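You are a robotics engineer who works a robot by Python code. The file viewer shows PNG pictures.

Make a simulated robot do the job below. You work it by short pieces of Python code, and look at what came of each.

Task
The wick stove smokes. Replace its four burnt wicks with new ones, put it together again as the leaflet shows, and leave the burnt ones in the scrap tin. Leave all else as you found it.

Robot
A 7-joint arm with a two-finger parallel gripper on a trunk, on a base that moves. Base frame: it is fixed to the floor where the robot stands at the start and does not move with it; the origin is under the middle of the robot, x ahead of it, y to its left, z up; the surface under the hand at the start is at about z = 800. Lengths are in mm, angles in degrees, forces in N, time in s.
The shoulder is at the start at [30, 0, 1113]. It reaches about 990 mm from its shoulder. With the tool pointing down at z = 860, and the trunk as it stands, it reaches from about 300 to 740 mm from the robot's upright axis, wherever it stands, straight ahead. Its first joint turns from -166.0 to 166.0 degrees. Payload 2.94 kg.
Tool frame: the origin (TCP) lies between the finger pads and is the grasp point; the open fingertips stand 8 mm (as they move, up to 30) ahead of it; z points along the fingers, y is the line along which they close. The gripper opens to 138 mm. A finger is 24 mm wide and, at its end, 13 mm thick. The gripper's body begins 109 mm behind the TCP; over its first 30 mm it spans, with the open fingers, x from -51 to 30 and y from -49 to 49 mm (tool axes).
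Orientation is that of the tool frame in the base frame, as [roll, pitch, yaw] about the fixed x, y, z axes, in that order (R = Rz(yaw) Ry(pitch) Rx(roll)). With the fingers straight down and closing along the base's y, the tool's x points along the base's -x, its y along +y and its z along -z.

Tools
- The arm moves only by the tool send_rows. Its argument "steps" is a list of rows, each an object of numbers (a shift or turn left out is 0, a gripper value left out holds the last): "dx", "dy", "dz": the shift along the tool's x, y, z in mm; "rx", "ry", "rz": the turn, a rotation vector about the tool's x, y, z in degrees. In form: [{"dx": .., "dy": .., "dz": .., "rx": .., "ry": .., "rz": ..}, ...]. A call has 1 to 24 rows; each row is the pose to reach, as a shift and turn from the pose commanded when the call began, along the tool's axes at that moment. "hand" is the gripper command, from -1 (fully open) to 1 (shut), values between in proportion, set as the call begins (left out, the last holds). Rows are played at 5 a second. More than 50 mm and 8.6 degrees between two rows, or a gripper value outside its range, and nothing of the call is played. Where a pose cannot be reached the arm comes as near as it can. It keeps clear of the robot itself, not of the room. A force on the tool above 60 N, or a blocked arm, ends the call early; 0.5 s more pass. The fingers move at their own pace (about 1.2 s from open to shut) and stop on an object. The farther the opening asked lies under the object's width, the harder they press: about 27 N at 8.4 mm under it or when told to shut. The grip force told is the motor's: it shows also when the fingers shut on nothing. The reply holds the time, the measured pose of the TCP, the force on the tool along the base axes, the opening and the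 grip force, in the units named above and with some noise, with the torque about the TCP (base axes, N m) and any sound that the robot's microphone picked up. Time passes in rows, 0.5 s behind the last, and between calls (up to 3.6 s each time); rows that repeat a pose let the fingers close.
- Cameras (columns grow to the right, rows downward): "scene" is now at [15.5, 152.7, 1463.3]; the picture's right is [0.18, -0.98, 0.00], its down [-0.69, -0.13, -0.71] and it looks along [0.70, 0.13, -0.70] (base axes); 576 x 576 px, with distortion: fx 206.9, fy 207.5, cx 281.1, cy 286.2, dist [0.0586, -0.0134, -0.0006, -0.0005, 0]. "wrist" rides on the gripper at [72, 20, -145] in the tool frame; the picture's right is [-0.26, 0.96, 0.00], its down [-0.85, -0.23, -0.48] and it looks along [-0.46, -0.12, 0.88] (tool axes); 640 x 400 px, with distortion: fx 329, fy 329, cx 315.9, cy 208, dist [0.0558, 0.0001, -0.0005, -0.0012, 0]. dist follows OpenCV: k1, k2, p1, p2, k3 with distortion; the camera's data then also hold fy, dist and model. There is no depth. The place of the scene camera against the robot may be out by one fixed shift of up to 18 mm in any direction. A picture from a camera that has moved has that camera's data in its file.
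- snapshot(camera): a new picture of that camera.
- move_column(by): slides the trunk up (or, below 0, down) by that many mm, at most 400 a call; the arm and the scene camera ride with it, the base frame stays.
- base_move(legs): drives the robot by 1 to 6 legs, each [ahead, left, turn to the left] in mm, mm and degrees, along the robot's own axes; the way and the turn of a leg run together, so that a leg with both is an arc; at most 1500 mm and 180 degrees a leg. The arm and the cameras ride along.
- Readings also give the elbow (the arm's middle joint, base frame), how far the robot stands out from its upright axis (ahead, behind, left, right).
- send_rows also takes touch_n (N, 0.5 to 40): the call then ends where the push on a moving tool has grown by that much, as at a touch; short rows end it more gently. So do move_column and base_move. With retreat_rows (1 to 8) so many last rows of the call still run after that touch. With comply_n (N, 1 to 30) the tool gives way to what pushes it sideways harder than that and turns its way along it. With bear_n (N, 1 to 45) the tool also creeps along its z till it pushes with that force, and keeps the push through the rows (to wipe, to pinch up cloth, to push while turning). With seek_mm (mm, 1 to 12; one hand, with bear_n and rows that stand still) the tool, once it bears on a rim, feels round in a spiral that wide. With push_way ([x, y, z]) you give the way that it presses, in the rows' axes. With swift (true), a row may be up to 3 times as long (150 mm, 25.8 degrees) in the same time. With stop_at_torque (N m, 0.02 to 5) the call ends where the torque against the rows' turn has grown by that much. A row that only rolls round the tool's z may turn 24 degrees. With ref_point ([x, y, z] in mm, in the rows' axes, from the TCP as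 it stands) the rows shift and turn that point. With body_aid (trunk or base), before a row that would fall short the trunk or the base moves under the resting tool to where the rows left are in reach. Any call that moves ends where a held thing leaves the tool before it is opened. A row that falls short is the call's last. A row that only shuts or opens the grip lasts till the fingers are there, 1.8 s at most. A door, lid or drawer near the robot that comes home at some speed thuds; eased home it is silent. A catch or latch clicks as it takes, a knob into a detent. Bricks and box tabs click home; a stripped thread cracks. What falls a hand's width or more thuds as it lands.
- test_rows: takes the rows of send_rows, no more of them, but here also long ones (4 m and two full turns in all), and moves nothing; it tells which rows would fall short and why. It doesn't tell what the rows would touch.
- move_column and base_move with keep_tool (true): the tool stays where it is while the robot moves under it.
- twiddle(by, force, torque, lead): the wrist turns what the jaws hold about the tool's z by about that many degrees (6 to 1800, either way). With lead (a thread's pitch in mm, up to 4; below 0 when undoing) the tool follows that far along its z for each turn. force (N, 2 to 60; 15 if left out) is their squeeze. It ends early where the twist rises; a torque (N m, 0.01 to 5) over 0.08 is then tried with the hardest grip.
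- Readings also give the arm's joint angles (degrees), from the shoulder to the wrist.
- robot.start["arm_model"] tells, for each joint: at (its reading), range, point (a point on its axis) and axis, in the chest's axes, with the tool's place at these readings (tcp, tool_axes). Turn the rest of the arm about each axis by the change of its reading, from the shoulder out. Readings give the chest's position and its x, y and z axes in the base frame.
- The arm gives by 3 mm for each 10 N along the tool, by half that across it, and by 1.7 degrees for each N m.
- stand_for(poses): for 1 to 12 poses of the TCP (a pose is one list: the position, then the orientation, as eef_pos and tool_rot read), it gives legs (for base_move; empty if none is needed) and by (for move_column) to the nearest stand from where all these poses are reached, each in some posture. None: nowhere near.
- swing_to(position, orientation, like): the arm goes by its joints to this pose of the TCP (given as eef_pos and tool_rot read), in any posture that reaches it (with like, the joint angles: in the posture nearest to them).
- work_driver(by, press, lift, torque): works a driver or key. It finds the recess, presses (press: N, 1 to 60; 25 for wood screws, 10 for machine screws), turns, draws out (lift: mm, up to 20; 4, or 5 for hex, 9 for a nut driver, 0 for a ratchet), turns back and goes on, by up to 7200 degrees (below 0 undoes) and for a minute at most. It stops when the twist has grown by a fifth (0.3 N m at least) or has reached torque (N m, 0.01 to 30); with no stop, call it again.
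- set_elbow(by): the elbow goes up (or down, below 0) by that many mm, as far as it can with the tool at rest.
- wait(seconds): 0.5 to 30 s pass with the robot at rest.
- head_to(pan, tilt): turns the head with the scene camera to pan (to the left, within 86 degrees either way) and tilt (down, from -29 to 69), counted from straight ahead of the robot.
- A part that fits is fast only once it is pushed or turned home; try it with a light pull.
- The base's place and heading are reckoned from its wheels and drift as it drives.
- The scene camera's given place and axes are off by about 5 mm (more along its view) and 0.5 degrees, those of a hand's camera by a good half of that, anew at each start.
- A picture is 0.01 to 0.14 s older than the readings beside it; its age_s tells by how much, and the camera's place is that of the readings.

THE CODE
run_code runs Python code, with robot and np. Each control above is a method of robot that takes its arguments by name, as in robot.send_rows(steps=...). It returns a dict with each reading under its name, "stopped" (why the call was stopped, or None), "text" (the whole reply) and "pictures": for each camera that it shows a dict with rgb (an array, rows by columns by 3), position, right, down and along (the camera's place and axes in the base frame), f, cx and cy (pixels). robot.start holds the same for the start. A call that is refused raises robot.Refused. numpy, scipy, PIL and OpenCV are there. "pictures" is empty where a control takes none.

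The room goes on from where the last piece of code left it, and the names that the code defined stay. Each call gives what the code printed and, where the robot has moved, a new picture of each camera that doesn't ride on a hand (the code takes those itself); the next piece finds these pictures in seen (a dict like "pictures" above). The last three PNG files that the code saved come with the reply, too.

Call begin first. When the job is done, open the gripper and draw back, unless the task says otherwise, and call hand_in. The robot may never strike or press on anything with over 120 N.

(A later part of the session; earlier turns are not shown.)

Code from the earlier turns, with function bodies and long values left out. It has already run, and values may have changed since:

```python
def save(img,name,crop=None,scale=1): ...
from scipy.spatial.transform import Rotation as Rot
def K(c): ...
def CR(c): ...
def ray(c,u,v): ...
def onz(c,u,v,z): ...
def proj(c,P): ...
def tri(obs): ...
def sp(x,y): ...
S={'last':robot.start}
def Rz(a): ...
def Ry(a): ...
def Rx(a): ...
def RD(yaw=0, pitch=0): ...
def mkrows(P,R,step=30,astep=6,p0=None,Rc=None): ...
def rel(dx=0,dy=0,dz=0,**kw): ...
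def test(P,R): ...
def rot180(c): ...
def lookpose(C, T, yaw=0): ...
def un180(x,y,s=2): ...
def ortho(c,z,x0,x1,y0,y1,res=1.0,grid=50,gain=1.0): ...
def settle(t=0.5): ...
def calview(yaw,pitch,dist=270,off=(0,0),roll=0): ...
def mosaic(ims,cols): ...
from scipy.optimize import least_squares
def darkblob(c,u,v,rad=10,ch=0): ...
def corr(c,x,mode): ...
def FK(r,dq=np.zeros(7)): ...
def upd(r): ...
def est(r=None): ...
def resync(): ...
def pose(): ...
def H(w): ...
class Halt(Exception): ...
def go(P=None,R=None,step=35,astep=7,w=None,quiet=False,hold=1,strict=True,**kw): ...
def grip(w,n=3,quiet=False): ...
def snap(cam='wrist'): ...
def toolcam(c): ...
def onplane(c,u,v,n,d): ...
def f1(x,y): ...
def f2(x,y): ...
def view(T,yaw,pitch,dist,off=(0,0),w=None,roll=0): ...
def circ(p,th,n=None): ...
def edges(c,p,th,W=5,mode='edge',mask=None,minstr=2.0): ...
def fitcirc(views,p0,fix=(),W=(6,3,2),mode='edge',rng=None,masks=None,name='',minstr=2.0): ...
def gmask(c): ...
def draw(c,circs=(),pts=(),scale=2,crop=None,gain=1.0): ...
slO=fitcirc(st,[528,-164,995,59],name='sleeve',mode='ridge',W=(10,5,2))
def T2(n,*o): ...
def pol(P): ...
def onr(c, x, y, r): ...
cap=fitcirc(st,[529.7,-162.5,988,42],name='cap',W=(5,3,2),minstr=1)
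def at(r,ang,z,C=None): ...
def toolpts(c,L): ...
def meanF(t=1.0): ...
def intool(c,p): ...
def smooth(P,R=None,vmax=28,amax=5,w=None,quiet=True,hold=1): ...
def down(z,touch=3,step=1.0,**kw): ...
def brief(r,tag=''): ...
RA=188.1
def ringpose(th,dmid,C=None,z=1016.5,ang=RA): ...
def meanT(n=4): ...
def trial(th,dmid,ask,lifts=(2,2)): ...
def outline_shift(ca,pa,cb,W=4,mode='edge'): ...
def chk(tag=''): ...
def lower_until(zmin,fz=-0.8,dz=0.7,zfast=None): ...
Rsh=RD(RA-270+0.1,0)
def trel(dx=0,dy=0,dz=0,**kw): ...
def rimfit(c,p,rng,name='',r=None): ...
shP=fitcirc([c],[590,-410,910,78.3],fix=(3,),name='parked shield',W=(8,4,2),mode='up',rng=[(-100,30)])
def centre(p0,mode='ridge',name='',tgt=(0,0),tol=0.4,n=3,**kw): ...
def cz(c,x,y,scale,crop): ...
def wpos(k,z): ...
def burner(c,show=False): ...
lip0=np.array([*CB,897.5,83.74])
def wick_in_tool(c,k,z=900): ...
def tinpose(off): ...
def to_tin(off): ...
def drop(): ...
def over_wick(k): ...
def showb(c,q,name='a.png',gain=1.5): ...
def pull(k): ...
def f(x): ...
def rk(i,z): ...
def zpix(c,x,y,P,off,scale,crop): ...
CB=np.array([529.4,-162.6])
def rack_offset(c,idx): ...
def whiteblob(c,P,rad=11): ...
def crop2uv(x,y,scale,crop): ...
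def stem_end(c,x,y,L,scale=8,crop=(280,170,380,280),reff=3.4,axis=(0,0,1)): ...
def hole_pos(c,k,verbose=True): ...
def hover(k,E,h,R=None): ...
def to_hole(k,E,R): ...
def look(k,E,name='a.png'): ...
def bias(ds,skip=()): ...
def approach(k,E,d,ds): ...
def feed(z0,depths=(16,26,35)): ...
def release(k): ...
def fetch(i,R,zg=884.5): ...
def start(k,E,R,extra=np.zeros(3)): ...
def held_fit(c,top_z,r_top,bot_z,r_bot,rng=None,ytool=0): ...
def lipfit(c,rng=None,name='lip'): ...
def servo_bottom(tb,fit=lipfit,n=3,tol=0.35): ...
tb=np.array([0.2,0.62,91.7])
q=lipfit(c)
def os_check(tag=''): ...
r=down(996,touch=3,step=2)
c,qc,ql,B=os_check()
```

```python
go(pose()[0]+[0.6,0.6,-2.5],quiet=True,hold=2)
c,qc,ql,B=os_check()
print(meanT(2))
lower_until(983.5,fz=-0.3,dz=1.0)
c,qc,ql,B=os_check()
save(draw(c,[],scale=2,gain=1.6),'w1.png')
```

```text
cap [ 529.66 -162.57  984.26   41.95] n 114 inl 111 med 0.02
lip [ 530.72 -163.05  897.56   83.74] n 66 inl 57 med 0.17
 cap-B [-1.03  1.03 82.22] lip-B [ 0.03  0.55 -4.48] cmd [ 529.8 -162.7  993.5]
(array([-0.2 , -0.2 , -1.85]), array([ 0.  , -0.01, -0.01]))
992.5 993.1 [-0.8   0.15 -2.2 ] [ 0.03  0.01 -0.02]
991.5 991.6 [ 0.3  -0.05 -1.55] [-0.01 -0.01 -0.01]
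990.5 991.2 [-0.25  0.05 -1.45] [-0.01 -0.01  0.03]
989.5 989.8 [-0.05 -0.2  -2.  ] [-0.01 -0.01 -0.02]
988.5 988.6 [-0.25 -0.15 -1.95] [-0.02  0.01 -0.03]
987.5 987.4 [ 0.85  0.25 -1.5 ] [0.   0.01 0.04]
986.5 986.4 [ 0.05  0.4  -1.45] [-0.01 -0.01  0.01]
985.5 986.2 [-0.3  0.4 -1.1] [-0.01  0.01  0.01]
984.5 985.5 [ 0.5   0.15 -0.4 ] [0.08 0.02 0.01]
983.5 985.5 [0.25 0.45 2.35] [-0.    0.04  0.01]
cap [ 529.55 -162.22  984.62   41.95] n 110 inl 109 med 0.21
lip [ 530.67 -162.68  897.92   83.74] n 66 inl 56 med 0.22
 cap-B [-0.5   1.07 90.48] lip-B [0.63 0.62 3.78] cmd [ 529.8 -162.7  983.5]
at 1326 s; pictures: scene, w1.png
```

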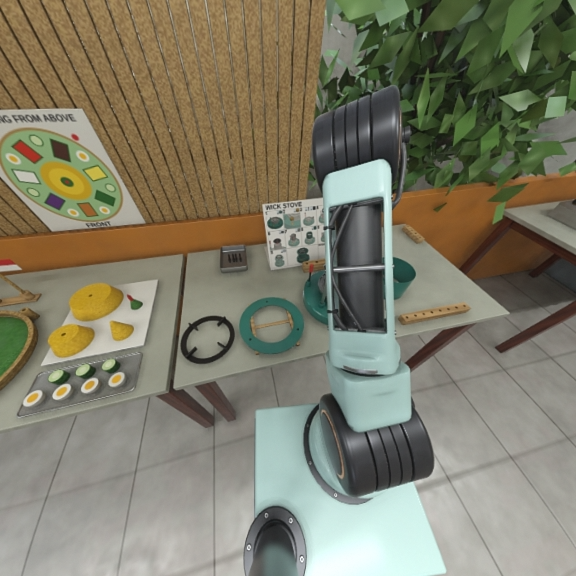

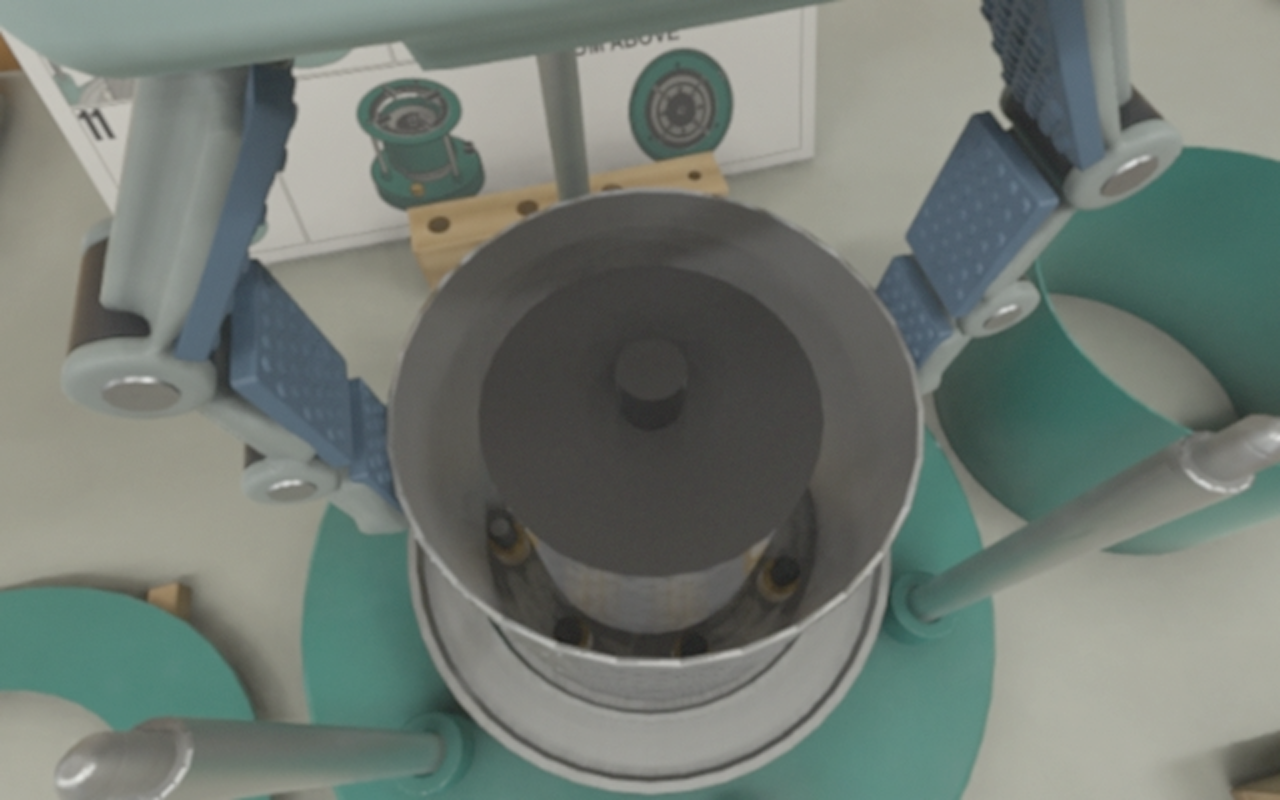

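```python
rel(dz=1.6,step=1,quiet=True,hold=1)
grip(124,3); grip(128,3); grip(135,3)
smooth([*pose()[0][:2],1075],vmax=10,quiet=False)
c=snap(); q=fitcirc([c],slO,fix=(3,),name='os',mode='ridge',W=(4,3,2)); qc=fitcirc([c],cap,fix=(3,),name='cap',mode='up',W=(4,3,2),minstr=1); ql=fitcirc([c],[*lip0[:2],qc[2]-86.5,83.74],fix=(3,),name='lip',W=(4,2),mode='ridge',rng=[(85,290)])
print(q[:3]-ql[:3], slO[:3]-lip0[:3], q[:3]-qc[:3], slO[:3]-cap[:3])
q2=fitcirc([c],[*q,0,0],fix=(3,),name='os tilt',mode='ridge',W=(3,2))
save(draw(c,[],scale=2,gain=1.4),'w1.png')
```

```text
grip est [ 531.1 -163.6  985.5] err [ 1.3 -0.9  0.4] aerr [-0.2 -0.   0.1] F [0.2, -1.0, -0.3] T [0.02, -0.04, 0.01] g 124.3 0.0  mean force: [-0.51, 0.09, -0.05]
grip est [ 531.1 -163.6  985.5] err [ 1.3 -0.9  0.4] aerr [-0.2 -0.   0.1] F [0.6, -0.4, -0.9] T [-0.01, 0.05, -0.01] g 128.2 0.1  mean force: [0.18, 0.07, 0.18]
grip est [ 531.1 -163.6  985.5] err [ 1.3 -0.9  0.4] aerr [-0.2 -0.   0.1] F [0.9, 0.2, 0.1] T [-0.01, 0.0, 0.0] g 134.9 0.0  mean force: [-0.05, 0.08, 0.24]
smooth est [ 530.5 -163.4 1075.6] err [ 0.7 -0.7  0.6] aerr [-0.2 -0.1  0.1] F [-0.5, -0.1, -0.4] T [0.0, 0.01, 0.01] g 135.4 0.2  
os [ 530.89 -162.64  993.58   60.72] n 120 inl 120 med 0.24
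cap [ 529.53 -162.05  984.6    41.95] n 100 inl 98 med 0.13
lip [ 529.88 -162.3   898.46   83.74] n 93 inl 92 med 0.24
[ 1.   -0.33 95.13] [ 0.18 -0.06 95.56] [ 1.36 -0.59  8.98] [-0.15  0.12  8.43]
os tilt [ 530.91 -162.59  993.78   60.72   -0.09    0.37] n 120 inl 120 med 0.06
at 1333 s; pictures: scene, w1.png
```

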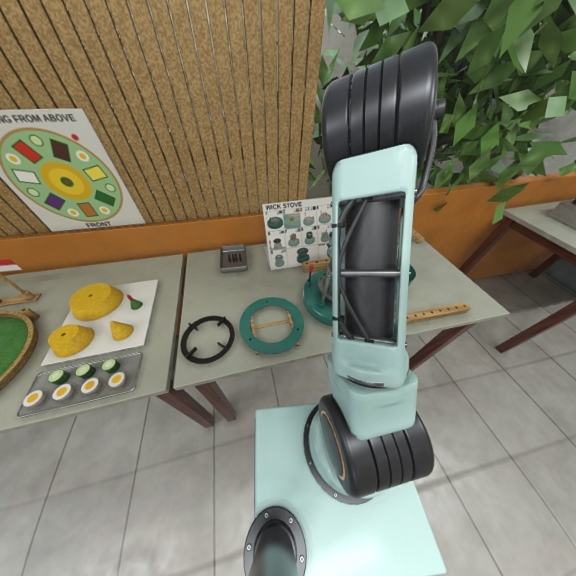

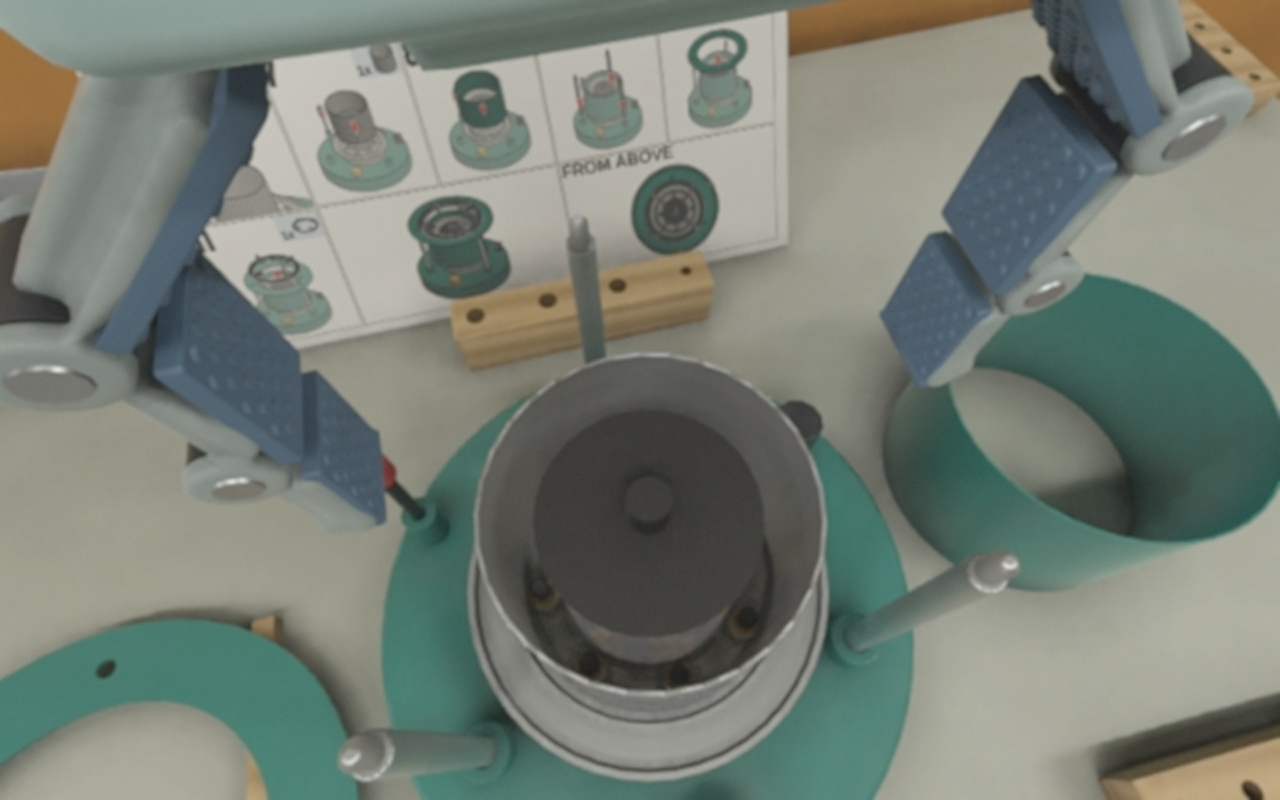

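```python
smooth([529.8,-162.7,1100],vmax=15,w=30)
Pg=at(77.7,RA,1100,shP[:2]); print(Pg); test(Pg,Rsh)
smooth(Pg,Rsh,vmax=25,amax=7,quiet=False)
smooth([*Pg[:2],985],vmax=20,quiet=False)
c=snap(); q=fitcirc([c],shP,fix=(3,),name='sh',mode='up',W=(4,3,2)); print(c['tR'].T@(q[:3]-c['tp']))
save(draw(c,[q],scale=2,gain=1.3),'w1.png'); print(S['last']['joint angles'])
```

```text
[ 512.57 -420.65 1100.  ]
every row is in reach
smooth est [ 514.  -419.3 1100.8] err [1.4 1.4 0.8] aerr [-0.   0.2  0.4] F [0.3, -0.1, -0.1] T [0.01, 0.0, -0.02] g 29.3 0.1  
smooth est [ 514.3 -420.3  985.8] err [1.7 0.4 0.8] aerr [-0.   0.1  0.5] F [0.0, 0.6, -0.4] T [0.0, 0.0, 0.01] g 29.3 0.0  
sh [ 591.01 -409.66  910.8    78.3 ] n 88 inl 77 med 0.23
[-0.94 77.83 75.14]
[18.8, 61.0, -48.8, 60.5, 42.9, 74.8, 19.8]
at 1340 s; pictures: scene, w1.png
```

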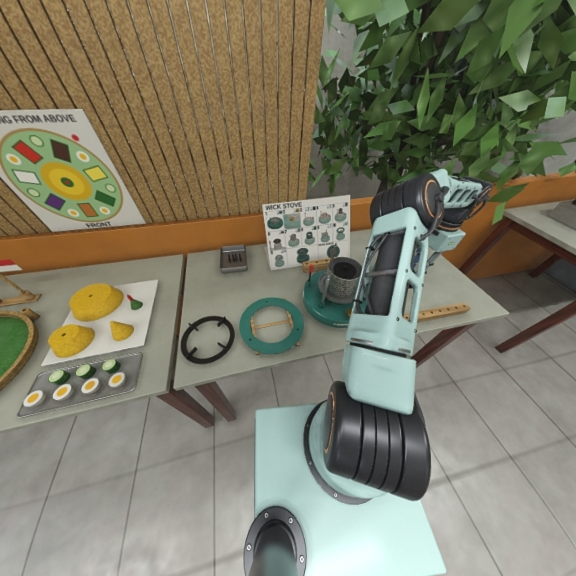

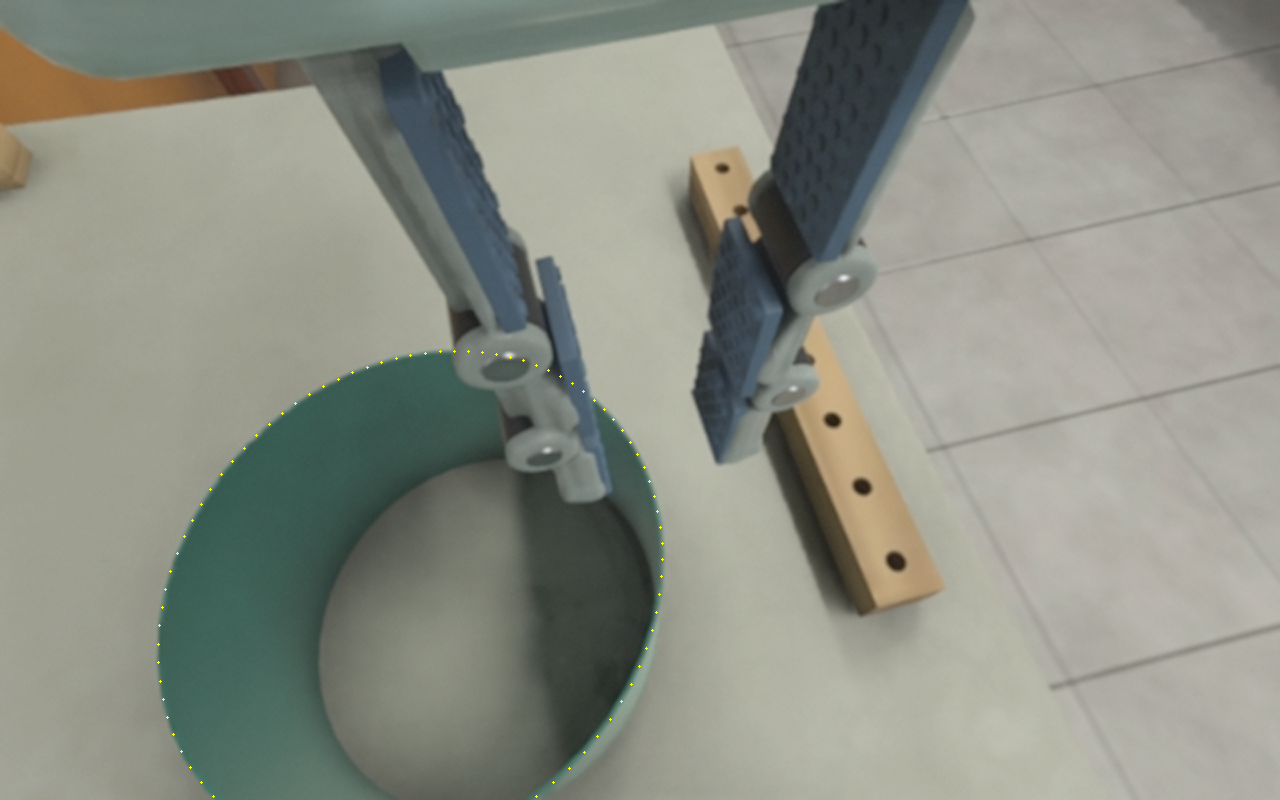

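```python
trel(-0.9,0.4,0,quiet=True,hold=1)
smooth([*pose()[0][:2],948],vmax=12,w=16,quiet=False)
c,q,t=centre(shP,mode='up',name='sh',tgt=(0,77.4),n=3,tol=0.6)
r=down(916.3,touch=3,step=3); brief(r)
c,q,t=centre(shP,mode='up',name='sh',tgt=(0,77.4),n=2,tol=0.6)
save(draw(c,[q],scale=2,gain=1.3),'w1.png')
```

```text
smooth est [ 515.1 -421.7  949.2] err [ 2.  -0.2  1.2] aerr [ 0.   0.1 -0. ] F [-0.5, 0.4, -0.6] T [0.02, -0.04, -0.01] g 15.4 0.1  
sh [ 589.76 -409.56  910.35   78.3 ] n 81 inl 70 med 0.24
   in tool [ 1.1  76.   38.73]
sh [ 590.45 -409.    910.62   78.3 ] n 81 inl 74 med 0.24
   in tool [-0.62 77.45 38.38]
sh [ 590.4  -409.59  910.73   78.3 ] n 80 inl 73 med 0.2
   in tool [ 0.24 77.38 38.49]
 est [ 513.3 -421.3  917.8] err [ 1.6 -0.1  1.5] aerr [ 0.1  0.1 -0. ] F [0.1, 0.3, 0.0] T [-0.02, 0.01, 0.02] g 15.4 0.1  
sh [ 590.01 -409.81  910.02   78.3 ] n 55 inl 53 med 0.22
   in tool [ 0.41 77.6   7.66]
at 1346 s; pictures: scene, w1.png
```

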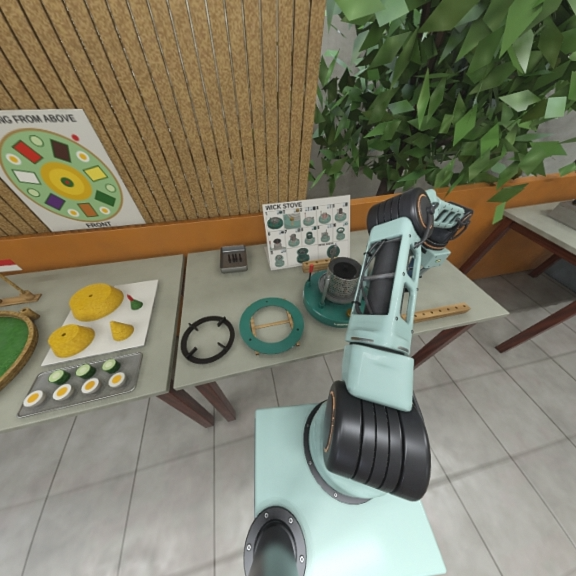

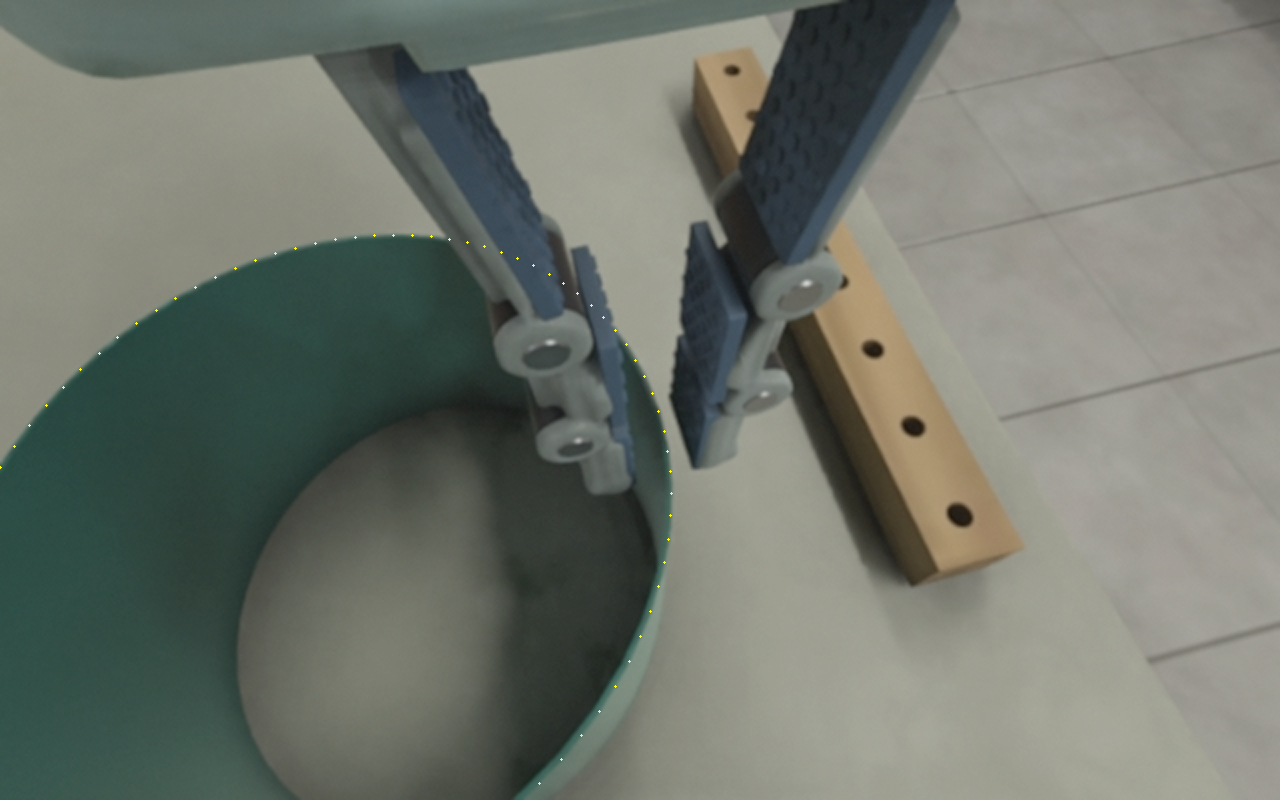

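```python
rel(dz=-1.2,step=1,quiet=True,hold=1)
grip(8,3); grip(0,5); print(meanT(2))
smooth([*pose()[0][:2],945],vmax=4,quiet=False); print(meanT(2))
def sh_fit(c,tt=(0.3,77.4,7),tbb=(0.5,74,117)):
    Pt=c['tp']+c['tR']@np.array(tt); Pb=c['tp']+c['tR']@np.array(tbb)
    a=fitcirc([c],[*Pt,78.3],fix=(3,),name='top',mode='up',W=(6,4,2))
    b=fitcirc([c],[*Pb,77.2],fix=(3,),name='bottom',mode='down',W=(6,4,2),rng=[(-95,40),] if False else None)
    ta,tb_=[c['tR'].T@(x[:3]-c['tp']) for x in (a,b)]; print('in tool',ta,tb_); return a,b,ta,tb_
c=snap(); a,b,ta,tb=sh_fit(c)
save(draw(c,[a,b],scale=2,gain=1.3),'w1.png')
```

```text
grip est [ 513.2 -421.3  917. ] err [ 1.5 -0.1  1.9] aerr [-0.   0.1  0.5] F [-0.6, 0.7, -0.3] T [0.02, 0.02, 0.01] g 6.7 0.1  mean force: [-0.1, 0.01, 0.16]
grip est [ 513.3 -421.3  917. ] err [ 1.6 -0.1  1.9] aerr [-0.1  0.   0.4] F [0.6, 0.3, -0.9] T [0.02, -0.03, -0.06] g 2.6 23.5  mean force: [0.43, -0.06, 0.06]
(array([ 0.8 , -0.1 ,  0.55]), array([ 0.  , -0.01, -0.03]))
smooth est [ 513.5 -421.3  946.1] err [ 1.8 -0.1  1.1] aerr [-0.3  0.3  0.2] F [0.1, 0.5, -2.6] T [-0.03, 0.21, -0.03] g 2.6 24.2  
(array([-0.6, -0.1, -3. ]), array([-0.06,  0.21, -0.  ]))
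top [ 588.95 -412.08  935.52   78.3 ] n 61 inl 50 med 0.25
bottom [ 585.49 -411.22  828.23   77.2 ] n 66 inl 63 med 0.24
in tool [-1.82 76.18 10.03] [  0.04  73.56 117.34]
at 1354 s; pictures: scene, w1.png
```

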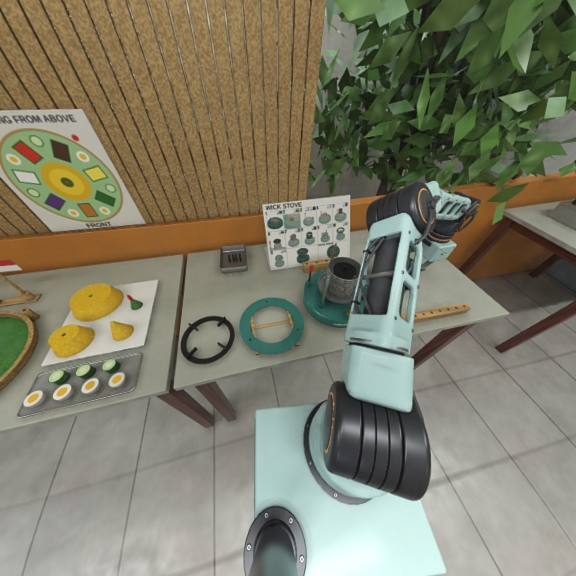

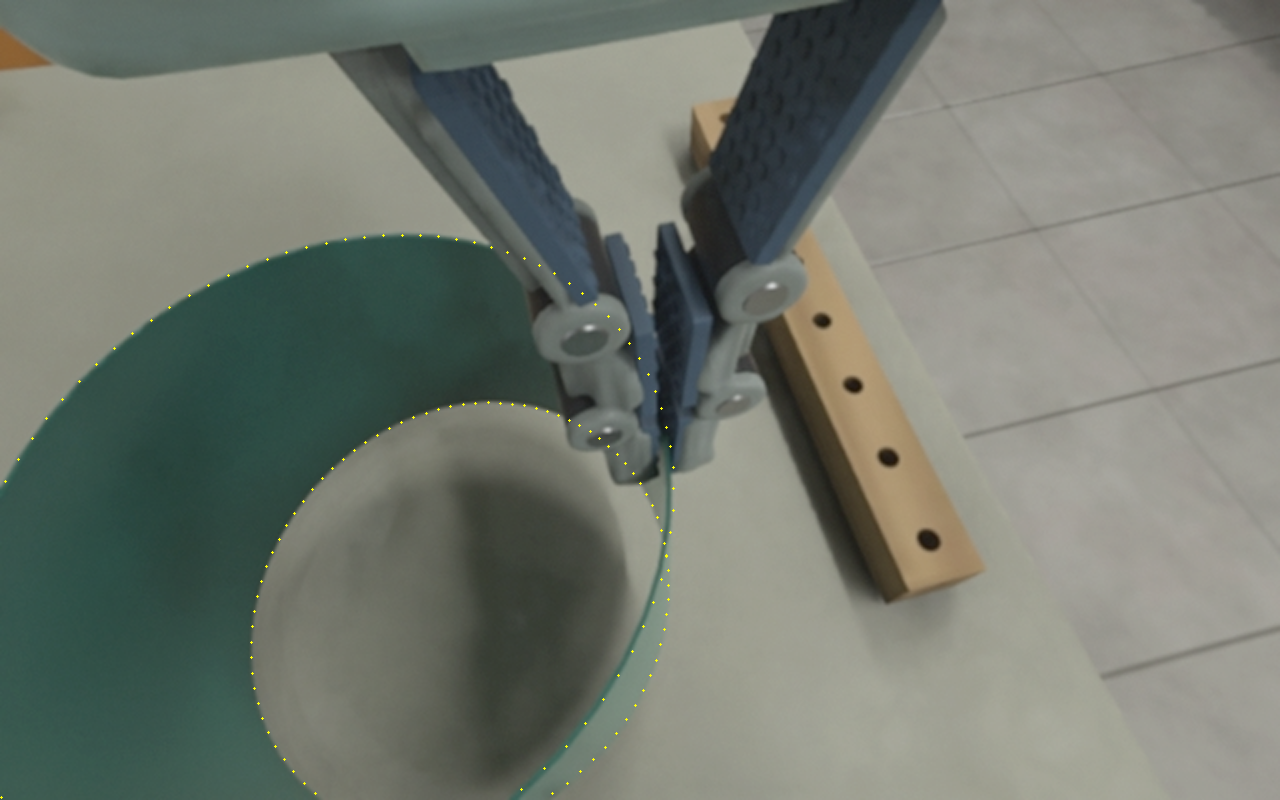

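```python
def cylfit(c,top,tilt=(0,0),rt=78.3,rb=77.2,Hh=110.,W=(6,4,2),verbose=True,botmode='down',brng=None,trng=None):
    x=np.r_[top,tilt].astype(float)
    def circs(x):
        n=Rot.from_rotvec([x[3],x[4],0],degrees=True).as_matrix()[:,2]
        return np.r_[x[:3],rt,x[3:5]],np.r_[x[:3]-Hh*n,rb,x[3:5]],n
    for Wd in W:
        pt,pb,n=circs(x); E=[]
        for k,(p,mode,rg) in enumerate([(pt,'up',trng),(pb,botmode,brng)]):
            th=np.radians(np.arange(0,360,2.) if rg is None else np.arange(*rg,2.))
            e=edges(c,p,th,Wd,mode,gmask(c),2.0)
            if e: E.append((k,np.array([a[0] for a in e]),np.array([a[1] for a in e]),np.array([a[2] for a in e])))
        def f(x):
            cs=circs(x); return np.concatenate([((proj(c,circ(cs[k],th))-uv)*nn).sum(1) for k,th,uv,nn in E])
        s=least_squares(f,x,loss='cauchy',f_scale=0.4); x=s.x
    pt,pb,n=circs(x)
    tt=c['tR'].T@(pt[:3]-c['tp']); tb=c['tR'].T@(pb[:3]-c['tp'])
    if verbose: print('top',np.round(pt,2),'bot',np.round(pb[:3],2),'tool',tt,tb,'n',[len(e[1]) for e in E],'inl',(abs(s.fun)<0.6).sum(),'med',np.round(np.median(abs(s.fun)),2))
    return pt,pb,tt,tb
pt,pb,tt,tb=cylfit(c,a[:3],(0,2))
save(draw(c,[pt,pb],scale=2,gain=1.3),'w1.png')
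```

```text
top [ 589.9  -410.39  936.82   78.3    -0.55    1.45] bot [ 587.11 -411.44  826.86] tool [-0.29 77.35  8.72] [ -0.41  75.14 118.7 ] n [85, 104] inl 159 med 0.24
at 1354 s; pictures: w1.png
```

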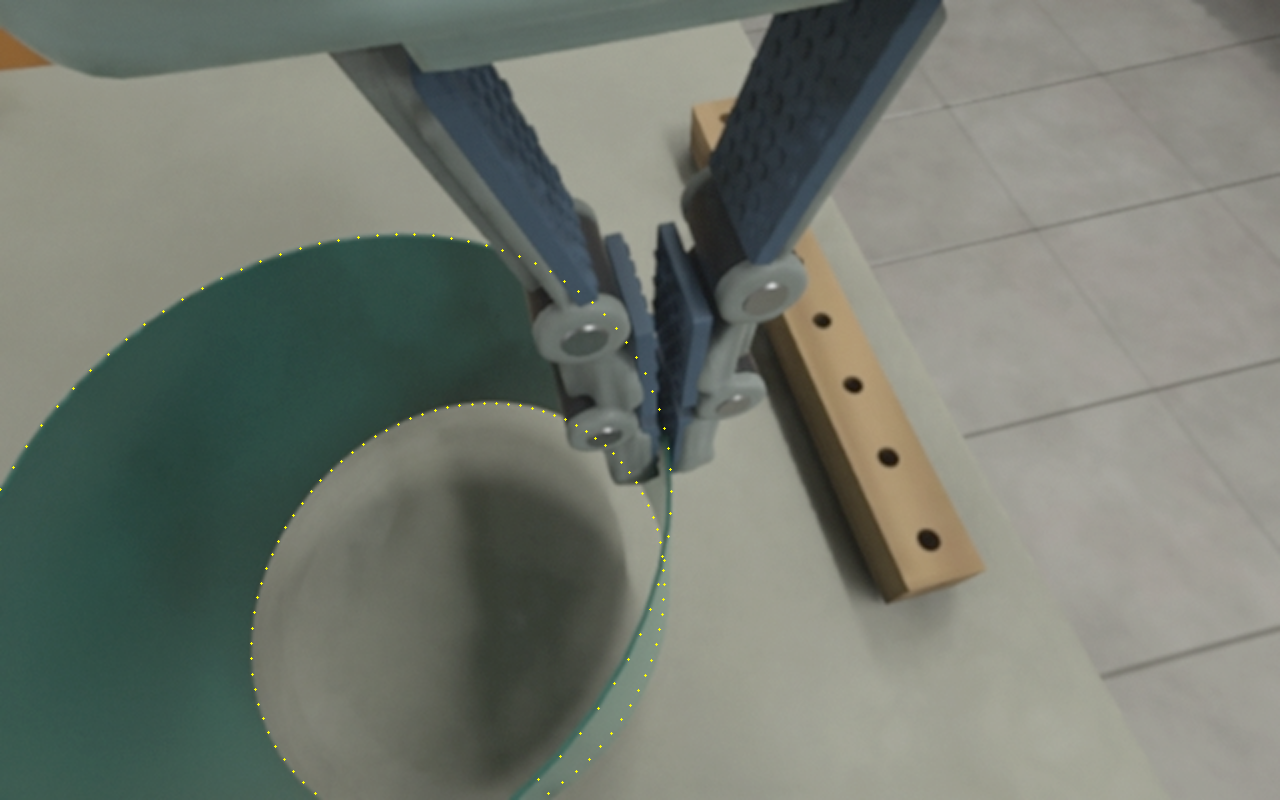

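```python
smooth([*pose()[0][:2],1172],vmax=16,quiet=False)
c=snap(); pt,pb,tt,tb=cylfit(c,c['tp']+c['tR']@tt,pt[4:6])
Ps=at(77.4,RA,1172,CB); print(Ps); test(Ps,Rsh)
smooth(Ps+[-1,0,0],vmax=14,quiet=False)
c=snap(); pt,pb,tt,tb=cylfit(c,c['tp']+c['tR']@tt,pt[4:6])
q=fitcirc([c],[530.5,-162.7,993.5,60.72],fix=(3,),name='os',mode='ridge',W=(4,3,2))
save(draw(c,[pt,pb,q,lip0],scale=2,gain=1.3),'w1.png')
```

```text
smooth est [ 512.8 -420.7 1173.2] err [1.1 0.5 1.2] aerr [-0.3  0.1  0.2] F [0.0, 0.0, -2.7] T [0.0, 0.19, -0.03] g 2.6 23.3  
top [ 589.26 -409.71 1161.84   78.3    -0.65    1.37] bot [ 586.64 -410.95 1051.88] tool [-0.1  77.36 11.26] [ -0.41  74.79 121.23] n [89, 101] inl 143 med 0.25
[ 452.77 -173.51 1172.  ]
every row is in reach
smooth est [ 455.1 -174.2 1172.7] err [ 3.4 -0.7  0.7] aerr [-0.4  0.   0.2] F [0.9, 0.5, -2.2] T [-0.04, 0.19, -0.01] g 2.6 23.7  
top [ 531.32 -163.33 1161.26   78.3    -0.71    1.41] bot [ 528.61 -164.69 1051.3 ] tool [-0.28 77.37 11.25] [ -0.49  74.66 121.22] n [86, 98] inl 160 med 0.25
os [ 531.44 -164.1   994.4    60.72] n 120 inl 120 med 0.23
at 1366 s; pictures: scene, w1.png
```

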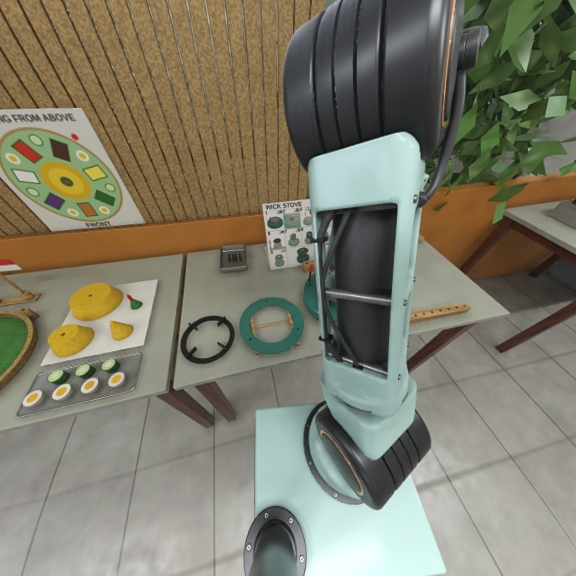

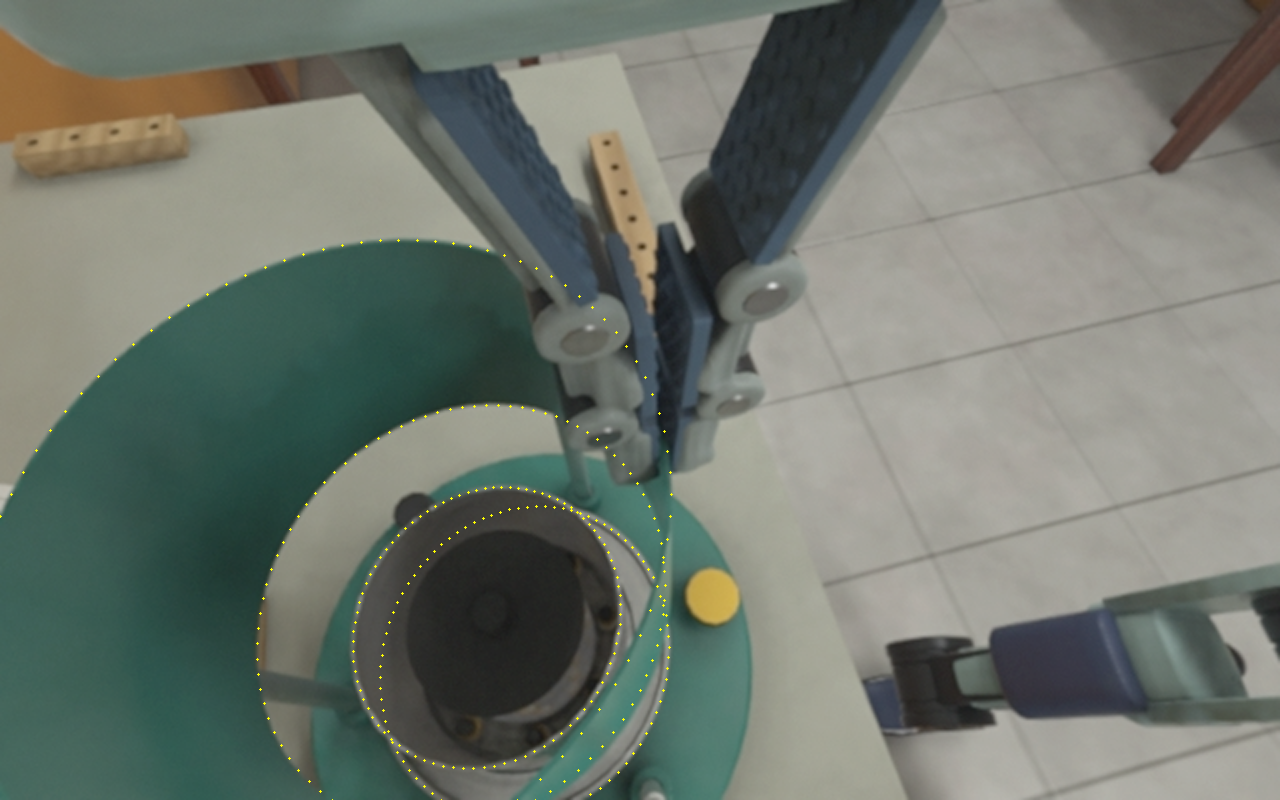

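```python
OSOFF=np.array([1.1,-0.45,0])
def sh_check(tag=''):
    global pt,pb,tt,tb
    c=snap(); pt,pb,tt,tb=cylfit(c,c['tp']+c['tR']@tt,pt[4:6])
    q=fitcirc([c],[531,-163.3,993.8,60.72],fix=(3,),name='os',mode='ridge',W=(4,3,2))
    ctr=q[:3]-OSOFF
    print(tag,'ctr-bot',ctr-pb[:3]-[0,0,100],'ctr-top',ctr-pt[:3]+[0,0,10],'tilt',pt[4:6],'cmd',pose()[0]); return c,q,ctr
p,R=pose(); dR=Rot.from_rotvec([-pt[4],-pt[5],0],degrees=True).as_matrix()
Rn=dR@R; top_cmd=p+R@tt; ctr=q[:3]-OSOFF
top_new=top_cmd+np.r_[ctr[:2]-pt[:2],-25]
smooth(top_new-Rn@tt,Rn,vmax=6,amax=0.6,quiet=False)
pt[4:6]=0
c,q,ctr=sh_check()
save(draw(c,[pt,pb,q],scale=2,gain=1.3),'w1.png')
```

```text
smooth est [ 451.2 -174.7 1145.4] err [ 0.7 -0.7  0.5] aerr [-0.4  0.   0.1] F [-0.5, 0.4, -2.9] T [-0.03, 0.18, 0.0] g 2.6 24.1  
top [ 528.   -163.39 1136.07   78.3    -0.13    0.16] bot [ 527.69 -163.65 1026.08] tool [-0.18 77.45 11.32] [ -0.62  74.42 121.27] n [88, 97] inl 155 med 0.25
os [ 530.18 -164.22  995.2    60.72] n 116 inl 104 med 0.26
 ctr-bot [   1.4    -0.12 -130.87] ctr-top [   1.08   -0.38 -130.87] tilt [-0.13  0.16] cmd [ 450.55 -173.95 1144.97]
at 1367 s; pictures: scene, w1.png
```

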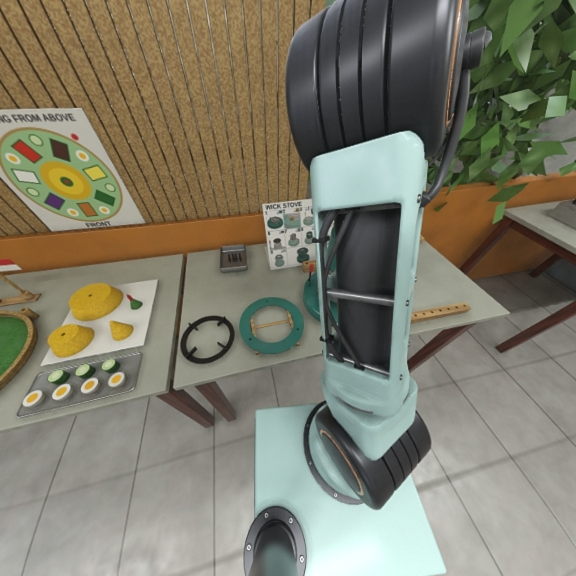

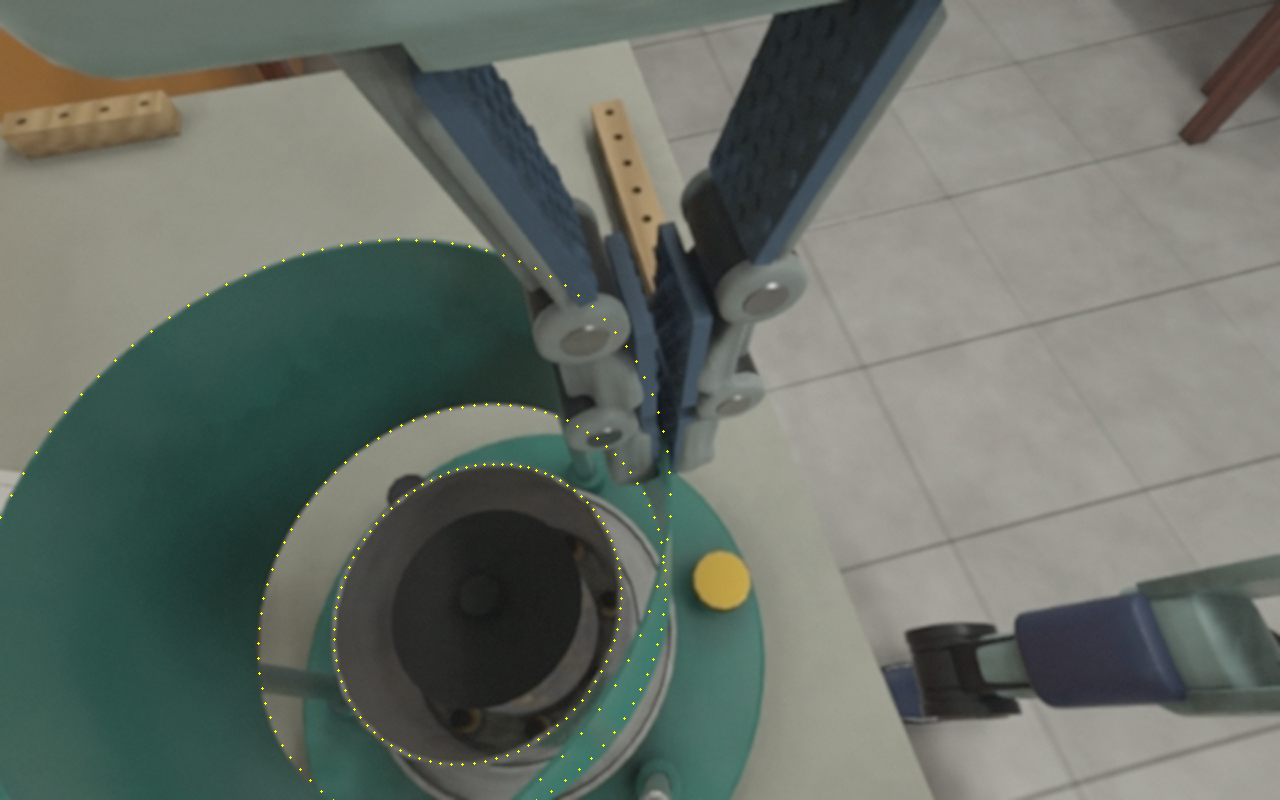

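```python
smooth(pose()[0]+[0.8,-0.2,-25],vmax=6,quiet=False)
r=down(1075,touch=3,step=3); brief(r)
c,q,ctr=sh_check()
r=down(1032,touch=3,step=3); brief(r)
c,q,ctr=sh_check()
save(draw(c,[pt,pb,q],scale=2,gain=1.3),'w1.png')
```

```text
smooth est [ 451.9 -174.6 1120.3] err [ 0.6 -0.4  0.3] aerr [-0.4  0.1  0.1] F [0.6, -0.2, -2.8] T [-0.05, 0.19, -0.01] g 2.6 24.2  
 est [ 452.3 -174.6 1075.8] err [ 1.  -0.5  0.8] aerr [-0.4  0.   0.1] F [1.1, 0.0, -1.5] T [-0.03, 0.19, 0.01] g 2.6 23.9  
top [ 528.77 -164.23 1064.25   78.3    -1.02   -1.25] bot [ 531.17 -166.19  954.29] tool [-0.81 76.98 13.61] [ -3.3   76.36 123.58] n [88, 43] inl 93 med 0.37
os [ 530.6  -164.41  994.08   60.72] n 103 inl 90 med 0.22
 ctr-bot [ -1.68   2.22 -60.21] ctr-top [  0.72   0.27 -60.16] tilt [-1.02 -1.25] cmd [ 451.35 -174.15 1075.  ]
 est [ 453.  -175.  1032.5] err [ 1.7 -0.9  0.5] aerr [-0.4  0.   0.1] F [0.9, 0.1, -2.9] T [-0.02, 0.22, 0.01] g 2.6 24.0  
top [ 530.62 -164.75 1023.68   78.3     1.05    1.06] bot [ 528.59 -162.73  913.72] tool [-1.   78.26 10.61] [  1.02  73.85 120.5 ] n [83, 19] inl 82 med 0.24
os [ 531.2  -163.84  993.97   60.72] n 114 inl 112 med 0.21
 ctr-bot [  1.51  -0.66 -19.75] ctr-top [ -0.53   1.36 -19.71] tilt [1.05 1.06] cmd [ 451.35 -174.15 1032.  ]
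at 1376 s; pictures: scene, w1.png
```

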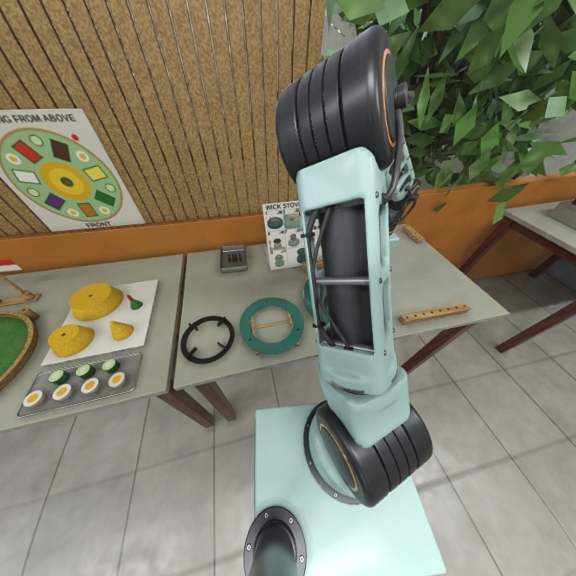

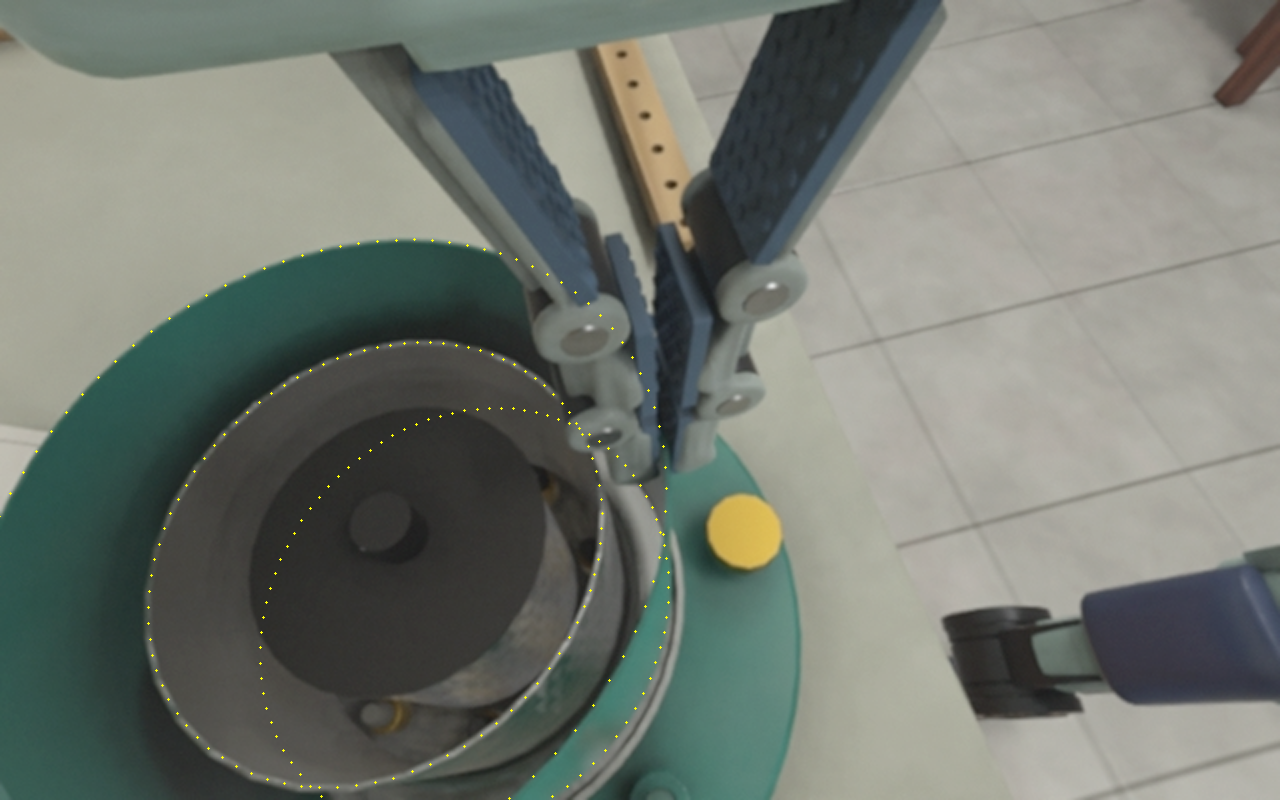

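```python
tt=np.array([-0.18,77.45,11.32]); tb=np.array([-0.62,74.42,121.27])
def sh_check2(tag=''):
    c=snap(); q=fitcirc([c],[531,-163.3,993.8,60.72],fix=(3,),name='os',mode='ridge',W=(4,3,2)); ctr=q[:3]-OSOFF
    T=c['tp']+c['tR']@tt; B=c['tp']+c['tR']@tb
    a=fitcirc([c],[*T,78.3],fix=(3,),name='top',mode='up',W=(4,2))
    print(tag,'ctr-bot',ctr-B-[0,0,100],'ctr-top',ctr-T+[0,0,10],'topfit-T',a[:3]-T,'cmd',pose()[0]); return c,q,ctr,B
c,q,ctr,B=sh_check2()
r=down(1022,touch=3,step=1.5); brief(r)
c,q,ctr,B=sh_check2()
save(draw(c,[],scale=3,gain=1.3,crop=(200,150,440,400)),'w1.png')
```

```text
os [ 531.2  -163.85  993.97   60.72] n 115 inl 112 med 0.18
top [ 530.68 -165.31 1021.47   78.3 ] n 54 inl 52 med 0.25
 ctr-bot [  0.68   0.87 -18.99] ctr-top [  0.38   0.65 -18.98] topfit-T [ 0.95 -1.26 -1.48] cmd [ 451.35 -174.15 1032.  ]
 est [ 451.9 -174.9 1022.8] err [ 0.6 -0.7  0.8] aerr [-0.4  0.   0.1] F [0.8, -0.2, -3.3] T [0.01, 0.19, 0.02] g 2.6 24.1  
os [ 530.97 -164.21  993.85   60.72] n 115 inl 111 med 0.23
top [ 529.65 -164.89 1011.66   78.3 ] n 58 inl 53 med 0.25
 ctr-bot [ 1.42  0.12 -9.26] ctr-top [ 1.11 -0.1  -9.25] topfit-T [ 0.9  -1.23 -1.44] cmd [ 451.35 -174.15 1022.  ]
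at 1378 s; pictures: scene, w1.png
```

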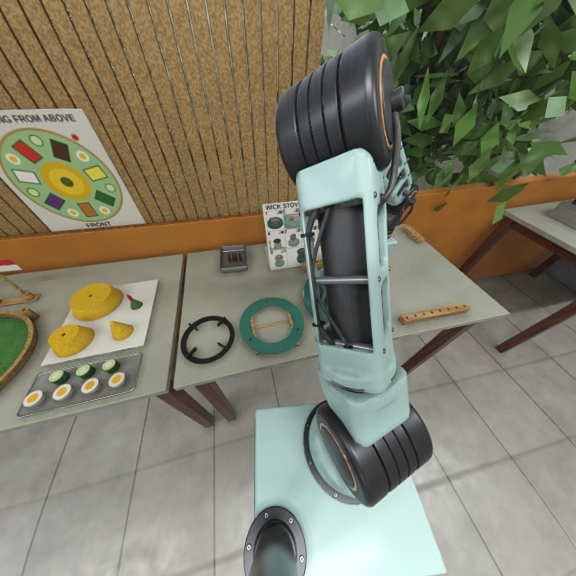

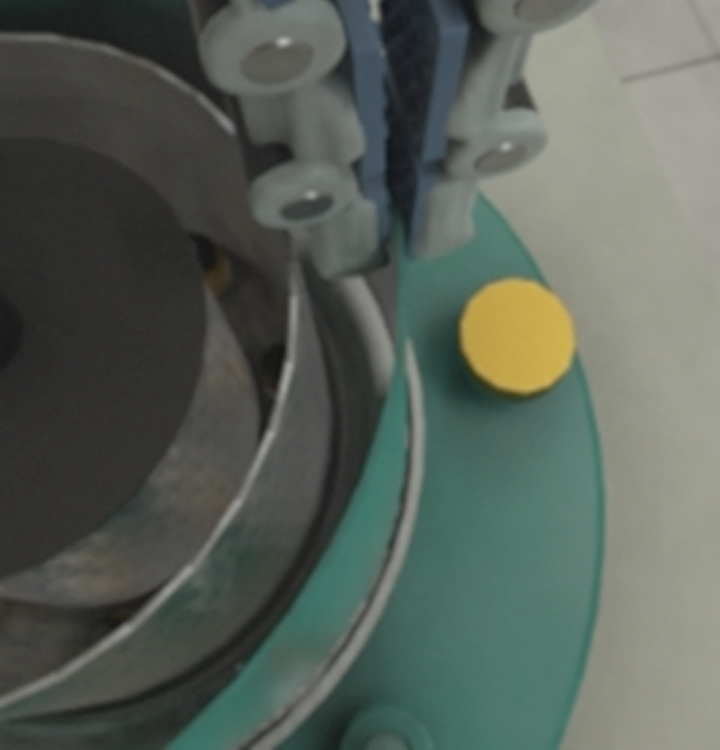

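```python
go(pose()[0]+[0.7,0.1,-1],quiet=True,hold=2)
c,q,ctr,B=sh_check2()
lower_until(1010.5,fz=-0.6,dz=1.0)
c,q,ctr,B=sh_check2()
save(draw(c,[],scale=3,gain=1.3,crop=(200,150,440,400)),'w1.png')
```

```text
os [ 530.65 -164.45  993.8    60.72] n 113 inl 106 med 0.25
top [ 531.05 -165.24 1010.86   78.3 ] n 57 inl 54 med 0.21
 ctr-bot [-0.31  0.22 -8.54] ctr-top [-0.59 -0.02 -8.53] topfit-T [ 0.9  -1.26 -1.47] cmd [ 452.05 -174.05 1021.  ]
1020.0 1020.6 [ 0.15 -0.05 -2.95] [-0.03  0.22 -0.02]
1019.0 1020.2 [-0.05 -0.2  -2.5 ] [-0.06  0.21  0.02]
1018.0 1018.8 [ 0.6   0.4  -2.35] [-0.04  0.18 -0.01]
1017.0 1017.1 [-0.45 -0.1  -2.65] [-0.02  0.19  0.  ]
1016.0 1016.9 [-0.05  0.3  -2.4 ] [-0.04  0.21  0.  ]
1015.0 1015.7 [-0.3  -0.45 -2.6 ] [-0.02  0.18 -0.  ]
1014.0 1014.8 [ 0.05 -0.2  -2.8 ] [-0.02  0.2  -0.02]
1013.0 1014.6 [ 0.   -0.55 -2.7 ] [-0.03  0.16  0.01]
1012.0 1013.3 [-0.45 -0.1  -1.3 ] [-0.09  0.12 -0.02]
1011.0 1012.4 [0.05 0.6  2.35] [-0.14  0.11  0.01]
os [ 530.63 -163.53  993.21   60.72] n 117 inl 105 med 0.27
top [ 530.85 -163.15 1002.79   78.3 ] n 58 inl 56 med 0.2
 ctr-bot [-0.23 -0.45 -0.02] ctr-top [-0.22 -0.73 -0.01] topfit-T [ 1.1  -0.79 -0.43] cmd [ 452.05 -174.05 1011.  ]
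at 1394 s; pictures: scene, w1.png
```

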